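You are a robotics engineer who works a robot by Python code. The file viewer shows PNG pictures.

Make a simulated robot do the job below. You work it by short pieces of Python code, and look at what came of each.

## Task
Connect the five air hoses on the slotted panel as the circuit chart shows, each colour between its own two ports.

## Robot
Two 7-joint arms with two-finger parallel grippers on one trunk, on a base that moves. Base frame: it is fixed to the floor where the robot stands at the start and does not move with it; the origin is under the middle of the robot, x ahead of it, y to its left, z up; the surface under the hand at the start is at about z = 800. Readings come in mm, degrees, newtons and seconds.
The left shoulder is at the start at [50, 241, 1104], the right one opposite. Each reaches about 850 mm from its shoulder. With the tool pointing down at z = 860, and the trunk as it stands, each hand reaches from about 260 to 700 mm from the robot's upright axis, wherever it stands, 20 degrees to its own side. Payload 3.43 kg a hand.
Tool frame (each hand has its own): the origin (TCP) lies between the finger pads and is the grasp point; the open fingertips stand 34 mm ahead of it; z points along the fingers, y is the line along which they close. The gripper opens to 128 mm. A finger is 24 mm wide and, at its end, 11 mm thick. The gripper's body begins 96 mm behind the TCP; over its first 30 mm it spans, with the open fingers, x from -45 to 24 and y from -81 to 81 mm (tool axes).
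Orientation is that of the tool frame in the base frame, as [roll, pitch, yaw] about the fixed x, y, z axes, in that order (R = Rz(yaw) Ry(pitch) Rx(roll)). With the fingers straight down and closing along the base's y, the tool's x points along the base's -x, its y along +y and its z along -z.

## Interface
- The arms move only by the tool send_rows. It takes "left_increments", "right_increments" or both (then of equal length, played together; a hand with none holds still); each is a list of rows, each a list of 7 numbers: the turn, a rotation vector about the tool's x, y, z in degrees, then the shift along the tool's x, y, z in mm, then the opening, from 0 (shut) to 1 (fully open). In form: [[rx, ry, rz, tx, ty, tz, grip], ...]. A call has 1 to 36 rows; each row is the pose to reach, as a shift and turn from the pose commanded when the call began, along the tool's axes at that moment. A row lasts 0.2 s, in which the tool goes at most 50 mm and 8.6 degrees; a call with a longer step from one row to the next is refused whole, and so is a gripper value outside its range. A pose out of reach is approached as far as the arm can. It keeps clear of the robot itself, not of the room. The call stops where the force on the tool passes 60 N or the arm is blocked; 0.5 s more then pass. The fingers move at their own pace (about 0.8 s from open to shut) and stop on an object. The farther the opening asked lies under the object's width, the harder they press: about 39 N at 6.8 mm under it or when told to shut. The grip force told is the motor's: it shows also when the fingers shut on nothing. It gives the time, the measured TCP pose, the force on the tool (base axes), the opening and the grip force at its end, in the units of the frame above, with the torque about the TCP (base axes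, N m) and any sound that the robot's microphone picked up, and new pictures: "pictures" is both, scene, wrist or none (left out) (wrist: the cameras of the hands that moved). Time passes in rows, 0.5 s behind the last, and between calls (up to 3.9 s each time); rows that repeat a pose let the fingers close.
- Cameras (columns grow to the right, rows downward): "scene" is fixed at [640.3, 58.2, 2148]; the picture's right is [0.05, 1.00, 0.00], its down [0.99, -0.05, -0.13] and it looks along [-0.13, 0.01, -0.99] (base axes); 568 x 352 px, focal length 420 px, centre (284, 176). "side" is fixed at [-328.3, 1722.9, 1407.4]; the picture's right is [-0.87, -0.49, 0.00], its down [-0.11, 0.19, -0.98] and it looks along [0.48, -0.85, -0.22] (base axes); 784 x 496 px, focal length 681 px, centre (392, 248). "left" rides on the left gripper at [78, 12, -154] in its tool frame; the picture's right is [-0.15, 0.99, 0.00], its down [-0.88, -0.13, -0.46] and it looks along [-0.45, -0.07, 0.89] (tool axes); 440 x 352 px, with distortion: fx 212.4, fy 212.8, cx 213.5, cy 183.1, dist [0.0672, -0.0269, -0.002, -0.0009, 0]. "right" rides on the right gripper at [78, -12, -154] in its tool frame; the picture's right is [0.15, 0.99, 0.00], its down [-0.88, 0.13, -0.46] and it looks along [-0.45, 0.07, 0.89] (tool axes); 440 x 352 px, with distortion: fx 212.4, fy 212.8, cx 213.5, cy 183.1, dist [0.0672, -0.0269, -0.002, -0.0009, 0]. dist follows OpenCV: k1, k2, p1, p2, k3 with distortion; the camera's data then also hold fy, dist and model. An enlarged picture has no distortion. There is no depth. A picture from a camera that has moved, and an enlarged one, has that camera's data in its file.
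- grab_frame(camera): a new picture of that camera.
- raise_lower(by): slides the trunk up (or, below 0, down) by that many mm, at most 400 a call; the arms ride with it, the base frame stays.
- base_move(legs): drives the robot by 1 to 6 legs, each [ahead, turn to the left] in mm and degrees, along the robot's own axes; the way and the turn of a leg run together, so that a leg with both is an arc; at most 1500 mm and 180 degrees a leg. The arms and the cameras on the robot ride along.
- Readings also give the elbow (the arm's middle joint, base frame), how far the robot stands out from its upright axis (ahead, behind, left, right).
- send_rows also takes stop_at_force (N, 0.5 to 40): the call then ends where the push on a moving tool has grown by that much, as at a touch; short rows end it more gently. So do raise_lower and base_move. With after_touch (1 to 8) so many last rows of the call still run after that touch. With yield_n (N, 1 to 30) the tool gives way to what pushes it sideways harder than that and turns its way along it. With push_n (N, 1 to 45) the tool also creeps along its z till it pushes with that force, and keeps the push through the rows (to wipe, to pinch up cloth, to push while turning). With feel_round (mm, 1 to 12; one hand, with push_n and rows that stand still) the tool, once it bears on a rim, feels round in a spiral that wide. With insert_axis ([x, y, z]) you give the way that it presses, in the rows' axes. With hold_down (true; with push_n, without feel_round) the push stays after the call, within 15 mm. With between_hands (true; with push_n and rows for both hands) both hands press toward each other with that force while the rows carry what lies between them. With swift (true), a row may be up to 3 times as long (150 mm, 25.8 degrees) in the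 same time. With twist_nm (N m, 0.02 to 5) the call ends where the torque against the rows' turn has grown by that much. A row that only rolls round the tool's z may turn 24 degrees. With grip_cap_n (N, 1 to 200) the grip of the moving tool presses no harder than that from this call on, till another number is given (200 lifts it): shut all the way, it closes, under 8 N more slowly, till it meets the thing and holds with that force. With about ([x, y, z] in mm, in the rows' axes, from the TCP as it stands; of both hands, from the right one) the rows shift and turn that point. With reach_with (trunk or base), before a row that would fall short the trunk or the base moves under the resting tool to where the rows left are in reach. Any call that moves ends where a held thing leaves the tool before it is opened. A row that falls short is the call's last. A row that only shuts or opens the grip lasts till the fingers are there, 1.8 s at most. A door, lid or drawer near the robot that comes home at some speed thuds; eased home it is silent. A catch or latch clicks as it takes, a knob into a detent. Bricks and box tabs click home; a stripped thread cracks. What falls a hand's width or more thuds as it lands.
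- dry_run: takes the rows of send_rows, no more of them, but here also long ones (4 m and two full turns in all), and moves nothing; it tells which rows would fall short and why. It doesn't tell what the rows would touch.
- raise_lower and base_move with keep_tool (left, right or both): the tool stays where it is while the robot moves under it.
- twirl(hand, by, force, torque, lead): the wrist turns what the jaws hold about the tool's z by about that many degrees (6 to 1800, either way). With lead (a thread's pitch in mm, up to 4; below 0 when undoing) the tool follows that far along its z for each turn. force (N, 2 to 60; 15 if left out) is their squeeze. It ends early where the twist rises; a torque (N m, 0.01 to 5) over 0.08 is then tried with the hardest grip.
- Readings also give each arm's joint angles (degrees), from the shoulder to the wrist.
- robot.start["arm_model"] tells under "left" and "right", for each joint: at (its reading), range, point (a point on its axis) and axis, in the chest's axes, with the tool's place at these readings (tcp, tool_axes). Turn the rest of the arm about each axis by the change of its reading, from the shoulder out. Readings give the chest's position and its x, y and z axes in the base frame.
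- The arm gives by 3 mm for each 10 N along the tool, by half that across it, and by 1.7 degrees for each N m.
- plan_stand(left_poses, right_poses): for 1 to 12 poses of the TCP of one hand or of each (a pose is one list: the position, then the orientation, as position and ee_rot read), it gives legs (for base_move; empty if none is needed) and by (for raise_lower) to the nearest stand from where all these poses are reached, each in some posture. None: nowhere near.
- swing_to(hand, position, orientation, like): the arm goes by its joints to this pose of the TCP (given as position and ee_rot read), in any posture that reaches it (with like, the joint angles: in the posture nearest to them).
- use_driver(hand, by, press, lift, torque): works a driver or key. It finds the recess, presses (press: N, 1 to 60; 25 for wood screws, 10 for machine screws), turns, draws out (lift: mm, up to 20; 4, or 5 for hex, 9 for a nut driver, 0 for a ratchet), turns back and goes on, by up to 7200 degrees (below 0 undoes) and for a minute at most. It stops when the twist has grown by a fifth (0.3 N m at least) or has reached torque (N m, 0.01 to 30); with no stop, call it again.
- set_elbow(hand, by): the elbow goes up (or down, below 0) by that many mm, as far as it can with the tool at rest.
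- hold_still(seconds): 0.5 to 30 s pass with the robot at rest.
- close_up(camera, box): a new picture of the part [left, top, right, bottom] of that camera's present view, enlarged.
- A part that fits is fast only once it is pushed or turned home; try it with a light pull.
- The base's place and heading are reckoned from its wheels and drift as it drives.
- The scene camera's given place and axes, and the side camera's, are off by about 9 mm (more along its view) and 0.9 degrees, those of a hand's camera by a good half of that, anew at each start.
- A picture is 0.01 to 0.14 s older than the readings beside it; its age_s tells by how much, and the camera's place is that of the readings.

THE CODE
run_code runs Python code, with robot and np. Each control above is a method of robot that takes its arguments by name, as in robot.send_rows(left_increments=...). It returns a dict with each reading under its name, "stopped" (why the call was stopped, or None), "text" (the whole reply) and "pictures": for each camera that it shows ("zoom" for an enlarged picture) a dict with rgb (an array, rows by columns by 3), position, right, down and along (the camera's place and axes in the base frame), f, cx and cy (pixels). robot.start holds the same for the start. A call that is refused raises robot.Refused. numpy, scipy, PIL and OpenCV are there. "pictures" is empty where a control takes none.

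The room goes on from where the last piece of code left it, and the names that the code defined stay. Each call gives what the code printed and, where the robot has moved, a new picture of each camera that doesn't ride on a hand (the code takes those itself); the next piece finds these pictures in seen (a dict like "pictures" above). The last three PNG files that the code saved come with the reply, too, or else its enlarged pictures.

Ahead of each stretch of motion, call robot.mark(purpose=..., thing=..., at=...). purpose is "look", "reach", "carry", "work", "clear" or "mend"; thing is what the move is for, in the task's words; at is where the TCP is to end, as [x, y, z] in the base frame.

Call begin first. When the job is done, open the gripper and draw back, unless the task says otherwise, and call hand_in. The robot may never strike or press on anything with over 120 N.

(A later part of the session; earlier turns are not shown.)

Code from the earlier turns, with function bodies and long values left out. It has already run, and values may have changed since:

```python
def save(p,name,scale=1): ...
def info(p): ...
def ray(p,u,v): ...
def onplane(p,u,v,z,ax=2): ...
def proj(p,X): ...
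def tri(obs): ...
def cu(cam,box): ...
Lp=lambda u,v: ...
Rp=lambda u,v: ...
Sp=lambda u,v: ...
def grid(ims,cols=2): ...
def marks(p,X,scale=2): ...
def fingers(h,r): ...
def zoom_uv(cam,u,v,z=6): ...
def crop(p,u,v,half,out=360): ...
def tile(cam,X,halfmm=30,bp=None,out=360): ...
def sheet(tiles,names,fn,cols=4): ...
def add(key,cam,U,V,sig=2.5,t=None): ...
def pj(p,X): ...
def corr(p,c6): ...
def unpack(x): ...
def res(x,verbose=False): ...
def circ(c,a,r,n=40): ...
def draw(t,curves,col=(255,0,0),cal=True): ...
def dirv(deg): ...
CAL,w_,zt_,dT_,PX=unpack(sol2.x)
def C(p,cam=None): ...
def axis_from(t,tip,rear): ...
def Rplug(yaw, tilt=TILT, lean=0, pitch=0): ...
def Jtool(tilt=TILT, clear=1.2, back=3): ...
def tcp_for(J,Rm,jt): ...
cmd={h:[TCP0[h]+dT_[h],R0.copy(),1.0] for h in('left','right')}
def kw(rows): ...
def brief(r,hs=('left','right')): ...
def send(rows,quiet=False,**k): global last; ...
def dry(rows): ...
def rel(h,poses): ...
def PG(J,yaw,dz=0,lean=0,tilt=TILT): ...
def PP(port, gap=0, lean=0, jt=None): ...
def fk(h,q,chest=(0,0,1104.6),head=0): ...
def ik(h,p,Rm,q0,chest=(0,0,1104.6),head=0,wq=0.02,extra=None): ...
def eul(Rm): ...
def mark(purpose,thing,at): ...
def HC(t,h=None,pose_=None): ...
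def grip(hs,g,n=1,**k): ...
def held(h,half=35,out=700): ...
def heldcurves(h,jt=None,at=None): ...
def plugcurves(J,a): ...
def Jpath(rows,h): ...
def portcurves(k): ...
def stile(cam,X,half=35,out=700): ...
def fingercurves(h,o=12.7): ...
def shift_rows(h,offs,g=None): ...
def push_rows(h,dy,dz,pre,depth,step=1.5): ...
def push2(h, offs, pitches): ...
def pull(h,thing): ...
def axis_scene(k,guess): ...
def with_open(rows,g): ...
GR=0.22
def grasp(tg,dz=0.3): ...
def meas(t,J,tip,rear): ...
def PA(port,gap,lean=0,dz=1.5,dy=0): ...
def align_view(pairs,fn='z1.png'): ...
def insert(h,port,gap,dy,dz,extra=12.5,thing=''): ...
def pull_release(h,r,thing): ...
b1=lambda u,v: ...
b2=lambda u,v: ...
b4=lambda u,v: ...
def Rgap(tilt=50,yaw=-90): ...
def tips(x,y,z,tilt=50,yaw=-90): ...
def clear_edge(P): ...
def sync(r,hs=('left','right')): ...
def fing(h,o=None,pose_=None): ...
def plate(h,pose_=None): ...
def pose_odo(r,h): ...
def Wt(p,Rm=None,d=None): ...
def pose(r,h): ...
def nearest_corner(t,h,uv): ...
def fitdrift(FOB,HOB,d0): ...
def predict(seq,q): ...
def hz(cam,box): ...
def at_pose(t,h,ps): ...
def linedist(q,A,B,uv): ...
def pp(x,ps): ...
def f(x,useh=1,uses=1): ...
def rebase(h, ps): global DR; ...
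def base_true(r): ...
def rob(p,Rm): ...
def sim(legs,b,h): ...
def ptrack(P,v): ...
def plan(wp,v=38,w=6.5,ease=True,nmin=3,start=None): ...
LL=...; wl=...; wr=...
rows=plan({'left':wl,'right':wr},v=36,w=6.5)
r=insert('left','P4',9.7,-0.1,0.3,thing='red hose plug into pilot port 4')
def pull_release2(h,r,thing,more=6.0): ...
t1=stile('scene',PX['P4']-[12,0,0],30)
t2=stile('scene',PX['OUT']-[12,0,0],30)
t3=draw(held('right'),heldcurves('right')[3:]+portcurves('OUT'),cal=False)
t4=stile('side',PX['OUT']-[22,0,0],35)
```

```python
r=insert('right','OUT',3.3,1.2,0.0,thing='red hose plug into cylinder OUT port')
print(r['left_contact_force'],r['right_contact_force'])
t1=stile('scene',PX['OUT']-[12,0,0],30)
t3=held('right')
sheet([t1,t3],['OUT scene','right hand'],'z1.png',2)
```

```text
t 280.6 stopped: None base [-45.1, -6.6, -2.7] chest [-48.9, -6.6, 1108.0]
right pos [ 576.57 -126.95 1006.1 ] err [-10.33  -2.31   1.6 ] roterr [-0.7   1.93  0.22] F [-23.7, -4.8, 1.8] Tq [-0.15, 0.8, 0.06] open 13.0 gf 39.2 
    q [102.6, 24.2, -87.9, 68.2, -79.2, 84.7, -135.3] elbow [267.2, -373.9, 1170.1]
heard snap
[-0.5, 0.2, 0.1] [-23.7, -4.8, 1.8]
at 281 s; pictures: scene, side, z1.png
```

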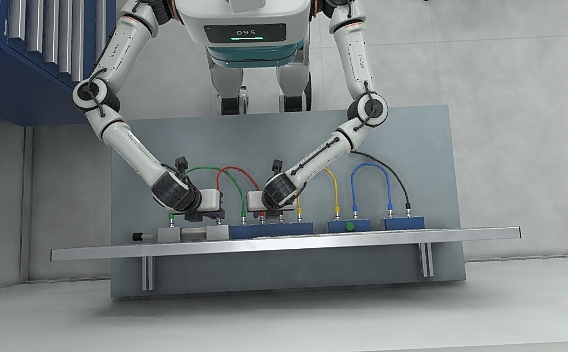

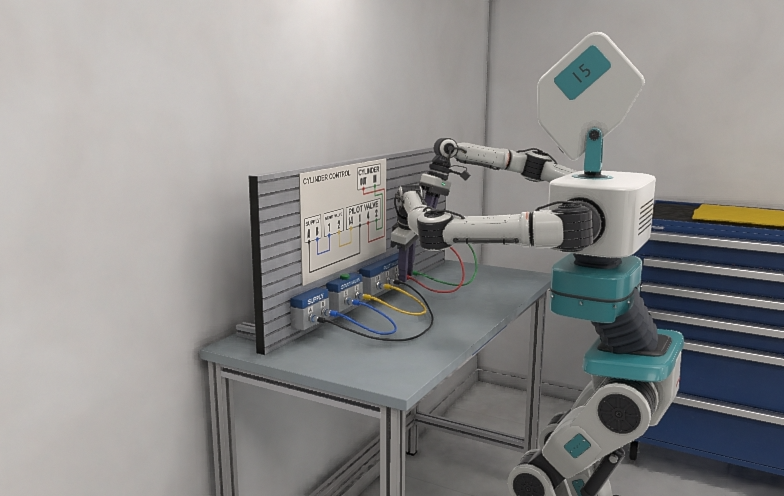

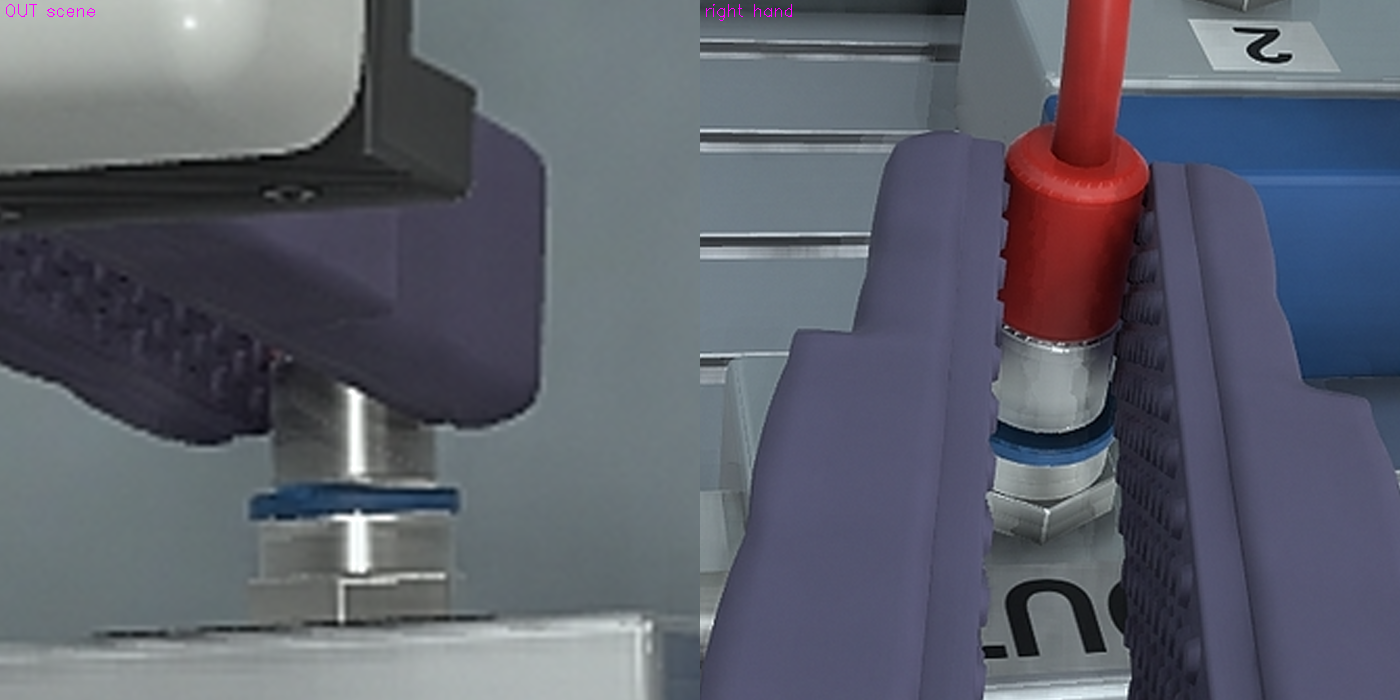

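```python
ok=pull_release2('right',r,'light pull on red hose plug in cylinder OUT port',4.8)
t1=stile('scene',PX['P4']-[12,0,0],30);t2=stile('scene',PX['OUT']-[12,0,0],30)
t3=held('right');t4=held('left')
sheet([t1,t2,t4,t3],['P4 scene','OUT scene','left hand','right hand'],'z1.png',2)
```

```text
t 281.5 stopped: None base [-44.6, -6.5, -2.7] chest [-44.8, -6.5, 1107.9]
right pos [ 576.28 -127.16 1005.9 ] err [ 3.54 -2.52  1.01] roterr [ 0.18 -0.91 -0.21] F [7.1, -1.7, -0.2] Tq [-0.03, -0.22, -0.09] open 13.0 gf 39.1 
    q [102.6, 25.6, -87.5, 70.5, -79.3, 84.1, -133.9] elbow [268.4, -383.1, 1170.7]
holds True
at 283 s; pictures: scene, side, z1.png
```

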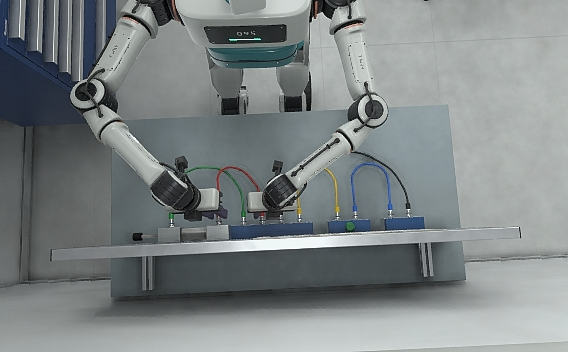

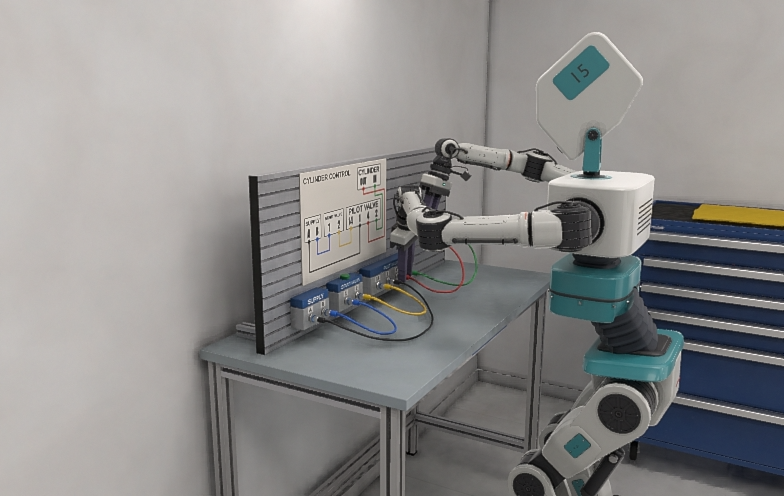

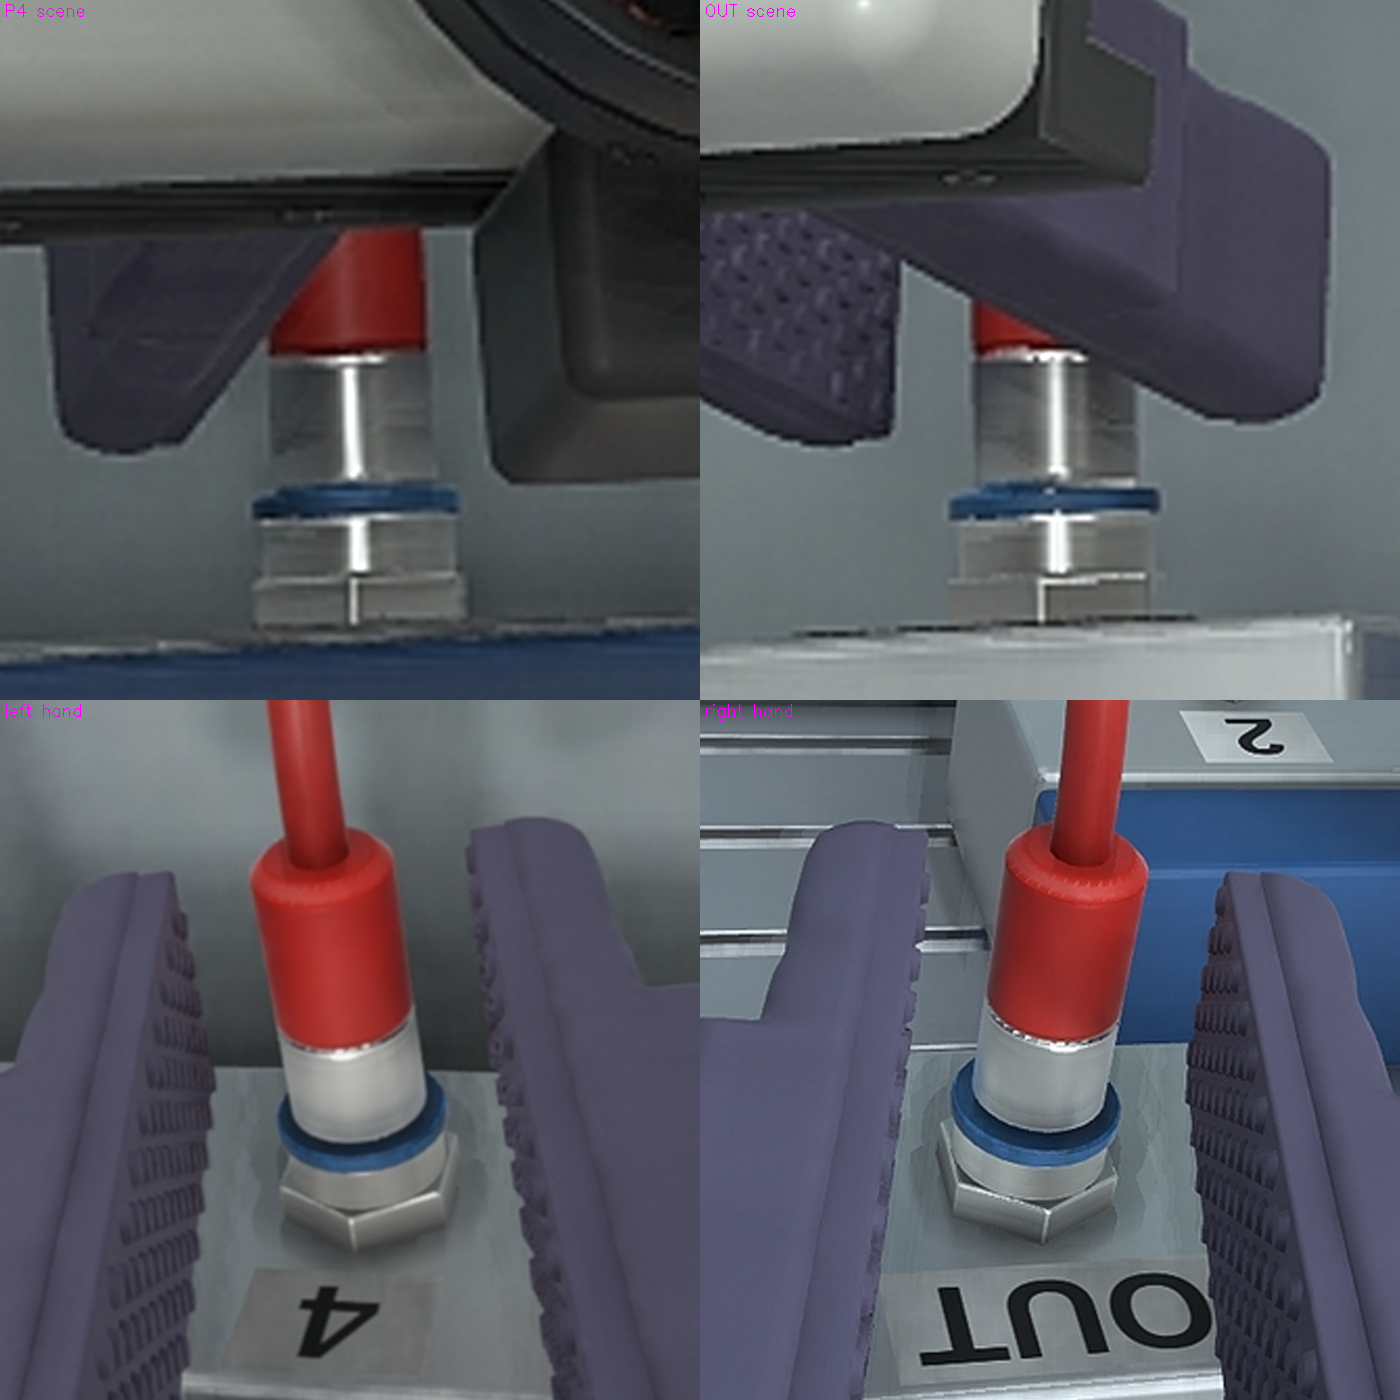

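```python
W={}
for h,s,zt in (('left',1,1010),('right',-1,1070)):
    p,Rm,g=cmd[h]
    p1=p-32*Rm[:,2]+np.array([-4,0,0])
    p2=p-62*Rm[:,2]+np.array([-35,s*8,0])
    pe,Re=tips(410,s*200,zt,0,0)
    W[h]=[(p1,Rm,GR),(p2,Rm,0.35),(pe,Re,1.0)]
    print(h,p.round(),Rm[:,2].round(2),p1.round(),p2.round(),pe.round(),Re.round(2))
rows=plan(W,160,25)
print({h:len(x) for h,x in rows.items()})
d=robot.dry_run(**kw(rows));print(d['text'])
```

```text
left [574.  -0. 891.] [ 0.16 -0.24 -0.96] [565.   8. 922.] [529.  23. 951.] [ 410.  200. 1044.] [[-1.  0.  0.]
 [ 0.  1.  0.]
 [ 0.  0. -1.]]
right [ 573. -125. 1005.] [ 0.16  0.24 -0.96] [ 564. -132. 1036.] [ 528. -147. 1064.] [ 410. -200. 1104.] [[-1.  0.  0.]
 [ 0.  1.  0.]
 [ 0.  0. -1.]]
{'left': 10, 'right': 10}
every row is in reach
at 283 s; pictures: scene, side
```

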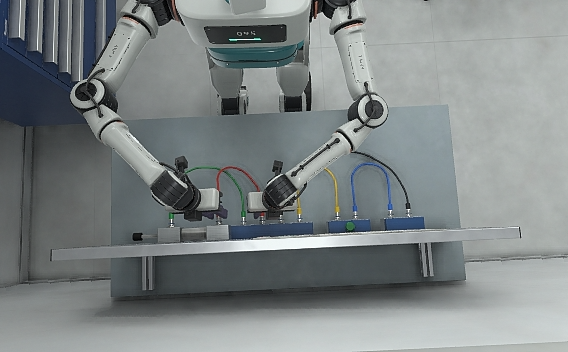

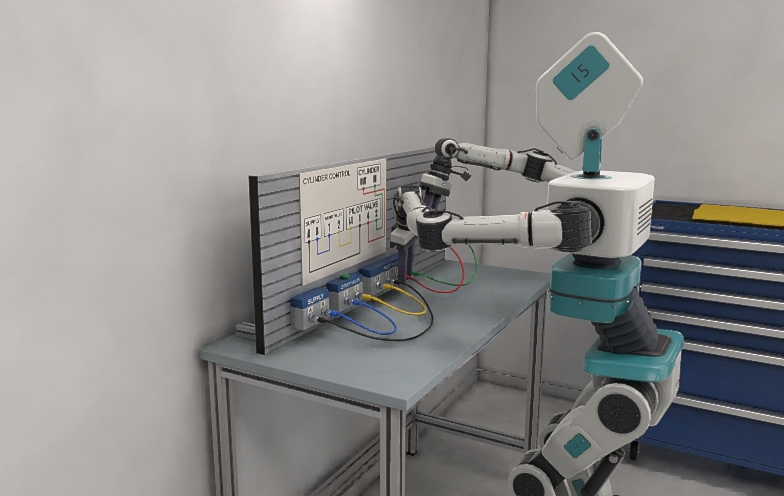

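```python
rows=plan(W,32,6)
print({h:len(x) for h,x in rows.items()})
d=robot.dry_run(**kw(rows));assert 'every row' in d['text'],d['text']
mark('clear','red hose plugs, both hands back from the panel',W['left'][-1][0])
r=send(rows)
print(r.get('heard'))
from PIL import Image, ImageDraw
names=['A','B','S1','S2','P14','P1','P4','P2','OUT','IN']
T={k:stile('scene',PX[k]-[12,0,0],30) for k in names}
im=Image.new('RGB',(5*340,2*500))
for i,k in enumerate(names):
    a=Image.fromarray(np.asarray(T[k]['rgb']).astype(np.uint8)).crop((150,60,550,650)).resize((340,500))
    dr=ImageDraw.Draw(a);dr.text((4,4),k,fill=(255,0,255));y=(355-60)*500/590;dr.line([(0,y),(40,y)],fill=(255,0,255));dr.line([(300,y),(340,y)],fill=(255,0,255))
    im.paste(a,((i%5)*340,(i//5)*500))
im.save('z1.png')
z=robot.close_up(camera='side',box=[270,140,500,360])['pictures']['zoom']
Image.fromarray(z['rgb']).resize((z['rgb'].shape[1]*2,z['rgb'].shape[0]*2),Image.LANCZOS).save('z2.png')
z=robot.close_up(camera='scene',box=[120,110,440,270])['pictures']['zoom']
Image.fromarray(z['rgb']).resize((z['rgb'].shape[1]*2,z['rgb'].shape[0]*2),Image.LANCZOS).save('z3.png')
```

```text
{'left': 12, 'right': 12}
t 285.7 stopped: None base [-44.9, -6.6, -2.7] chest [-45.9, -7.1, 1106.9]
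left pos [ 406.68  201.3  1041.5 ] err [-3.32  1.3  -2.5 ] roterr [-0.   -0.2  -0.19] F [0.2, -0.3, -0.4] Tq [0.02, 0.04, 0.02] open 125.9 gf 0.0 
    q [111.1, 48.2, -84.5, 104.9, 109.5, -106.3, 61.5] elbow [234.1, 439.9, 1186.4]
right pos [ 410.29 -201.15 1104.2 ] err [ 0.29 -1.15  0.2 ] roterr [-0.1  -0.1  -0.19] F [-1.0, 0.2, -0.1] Tq [0.02, 0.01, -0.01] open 128.0 gf 0.0 
    q [122.1, 37.8, -90.4, 93.1, -63.0, 107.4, -121.9] elbow [199.8, -433.5, 1242.5]
None
at 286 s; pictures: scene, side, z1.png, z2.png, z3.png
```

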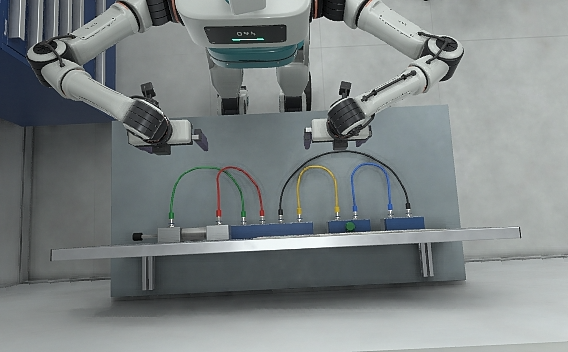

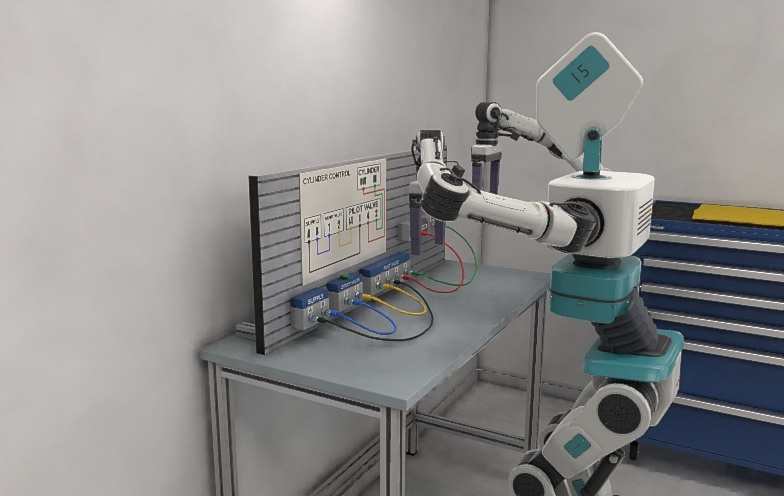

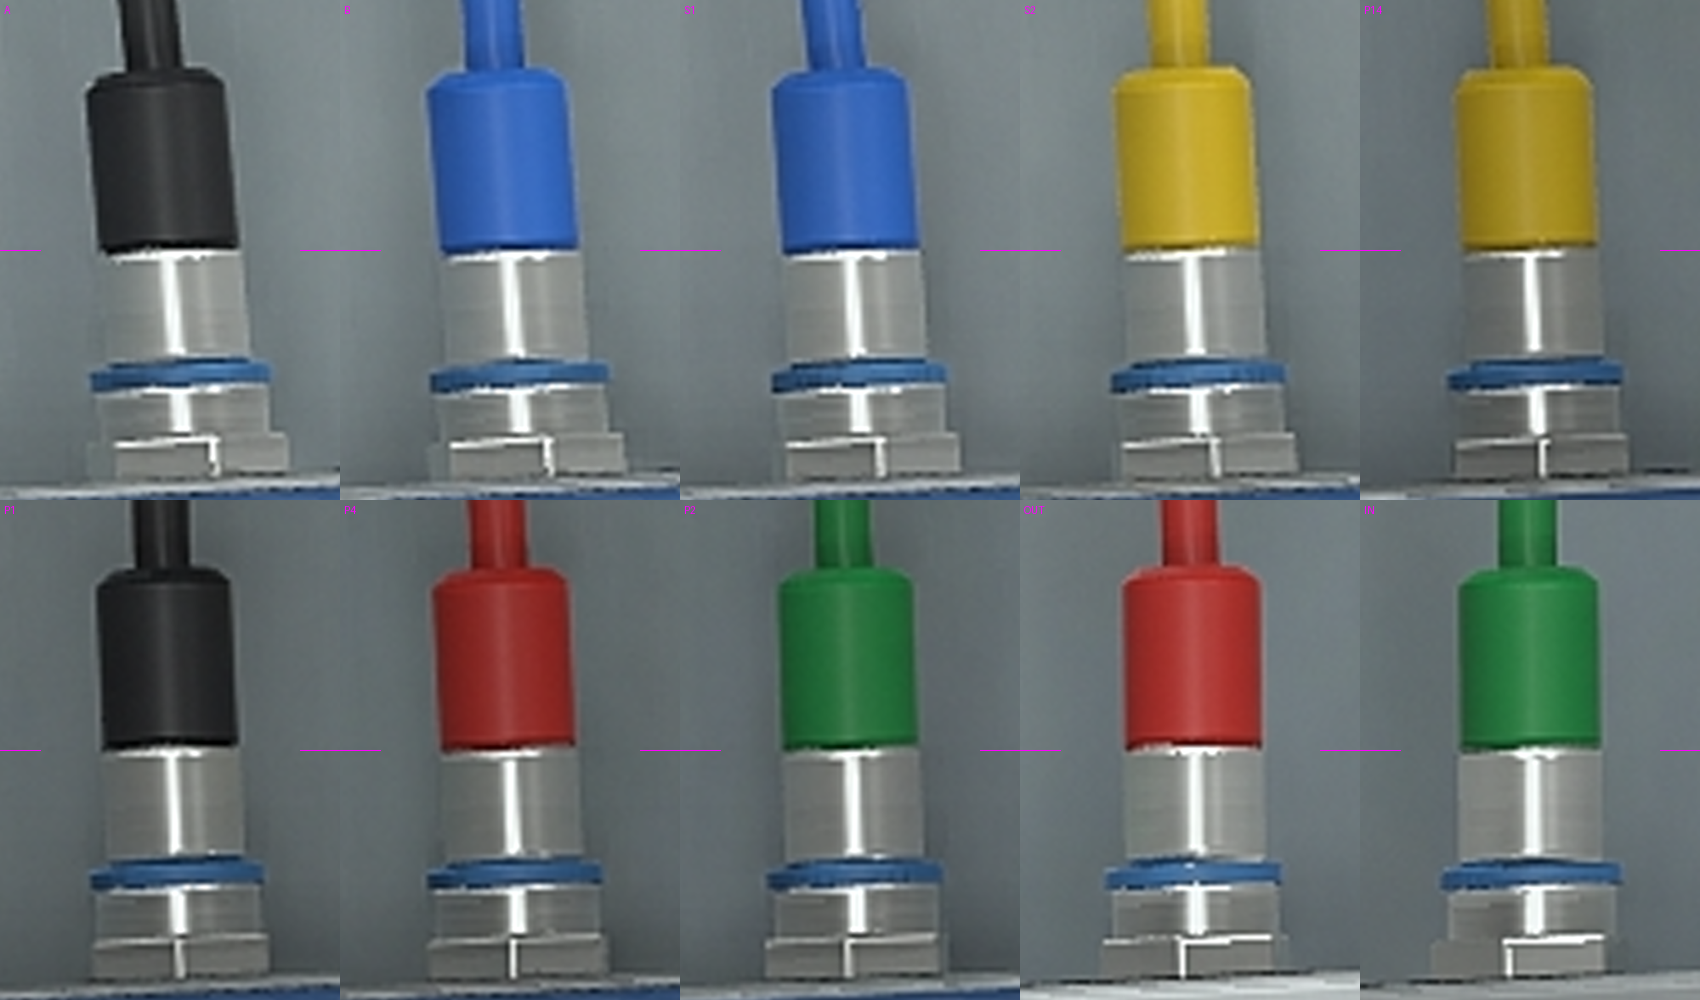

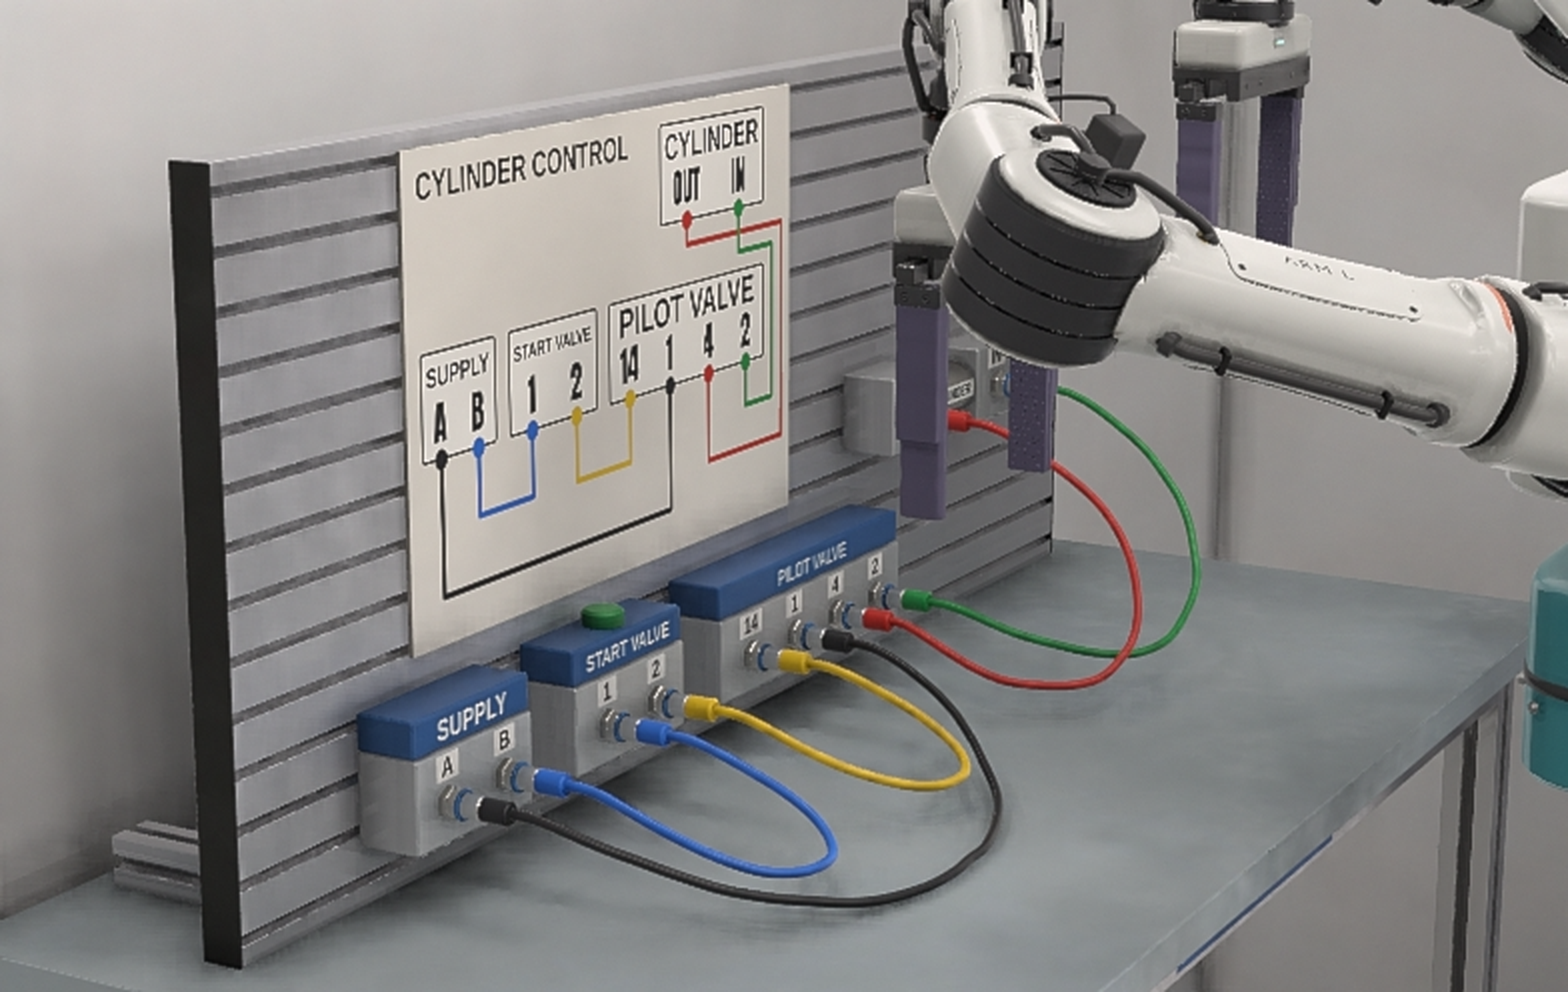

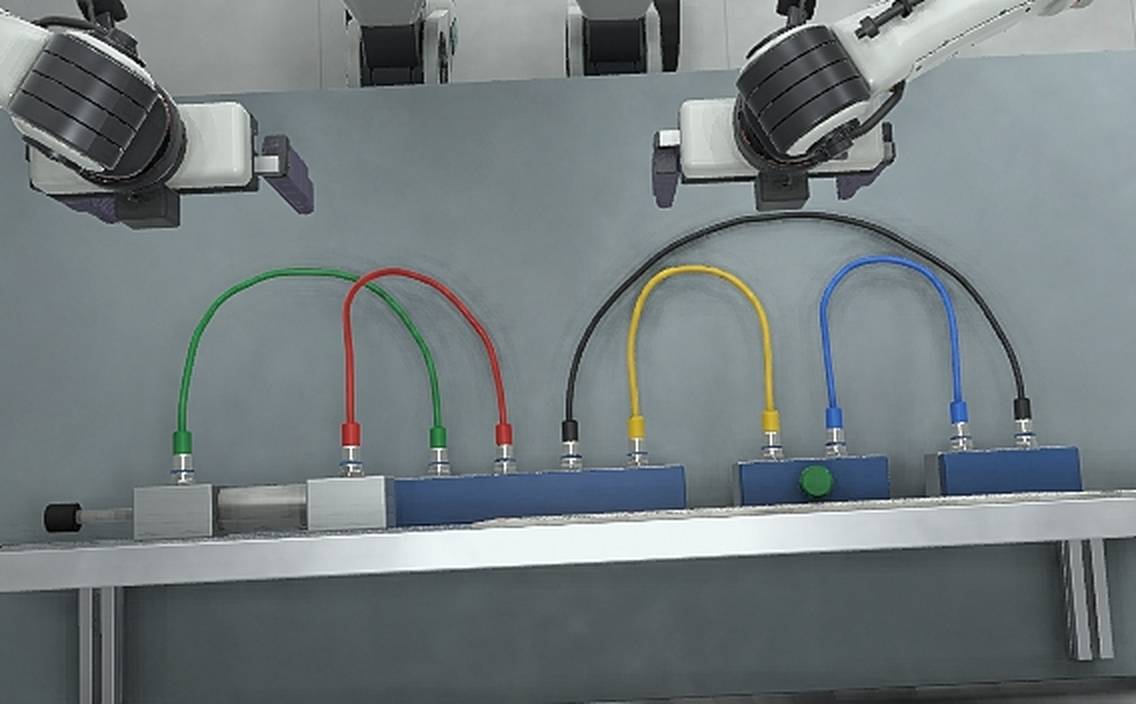

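Request:
hand_in()

```text
Handed in.
```

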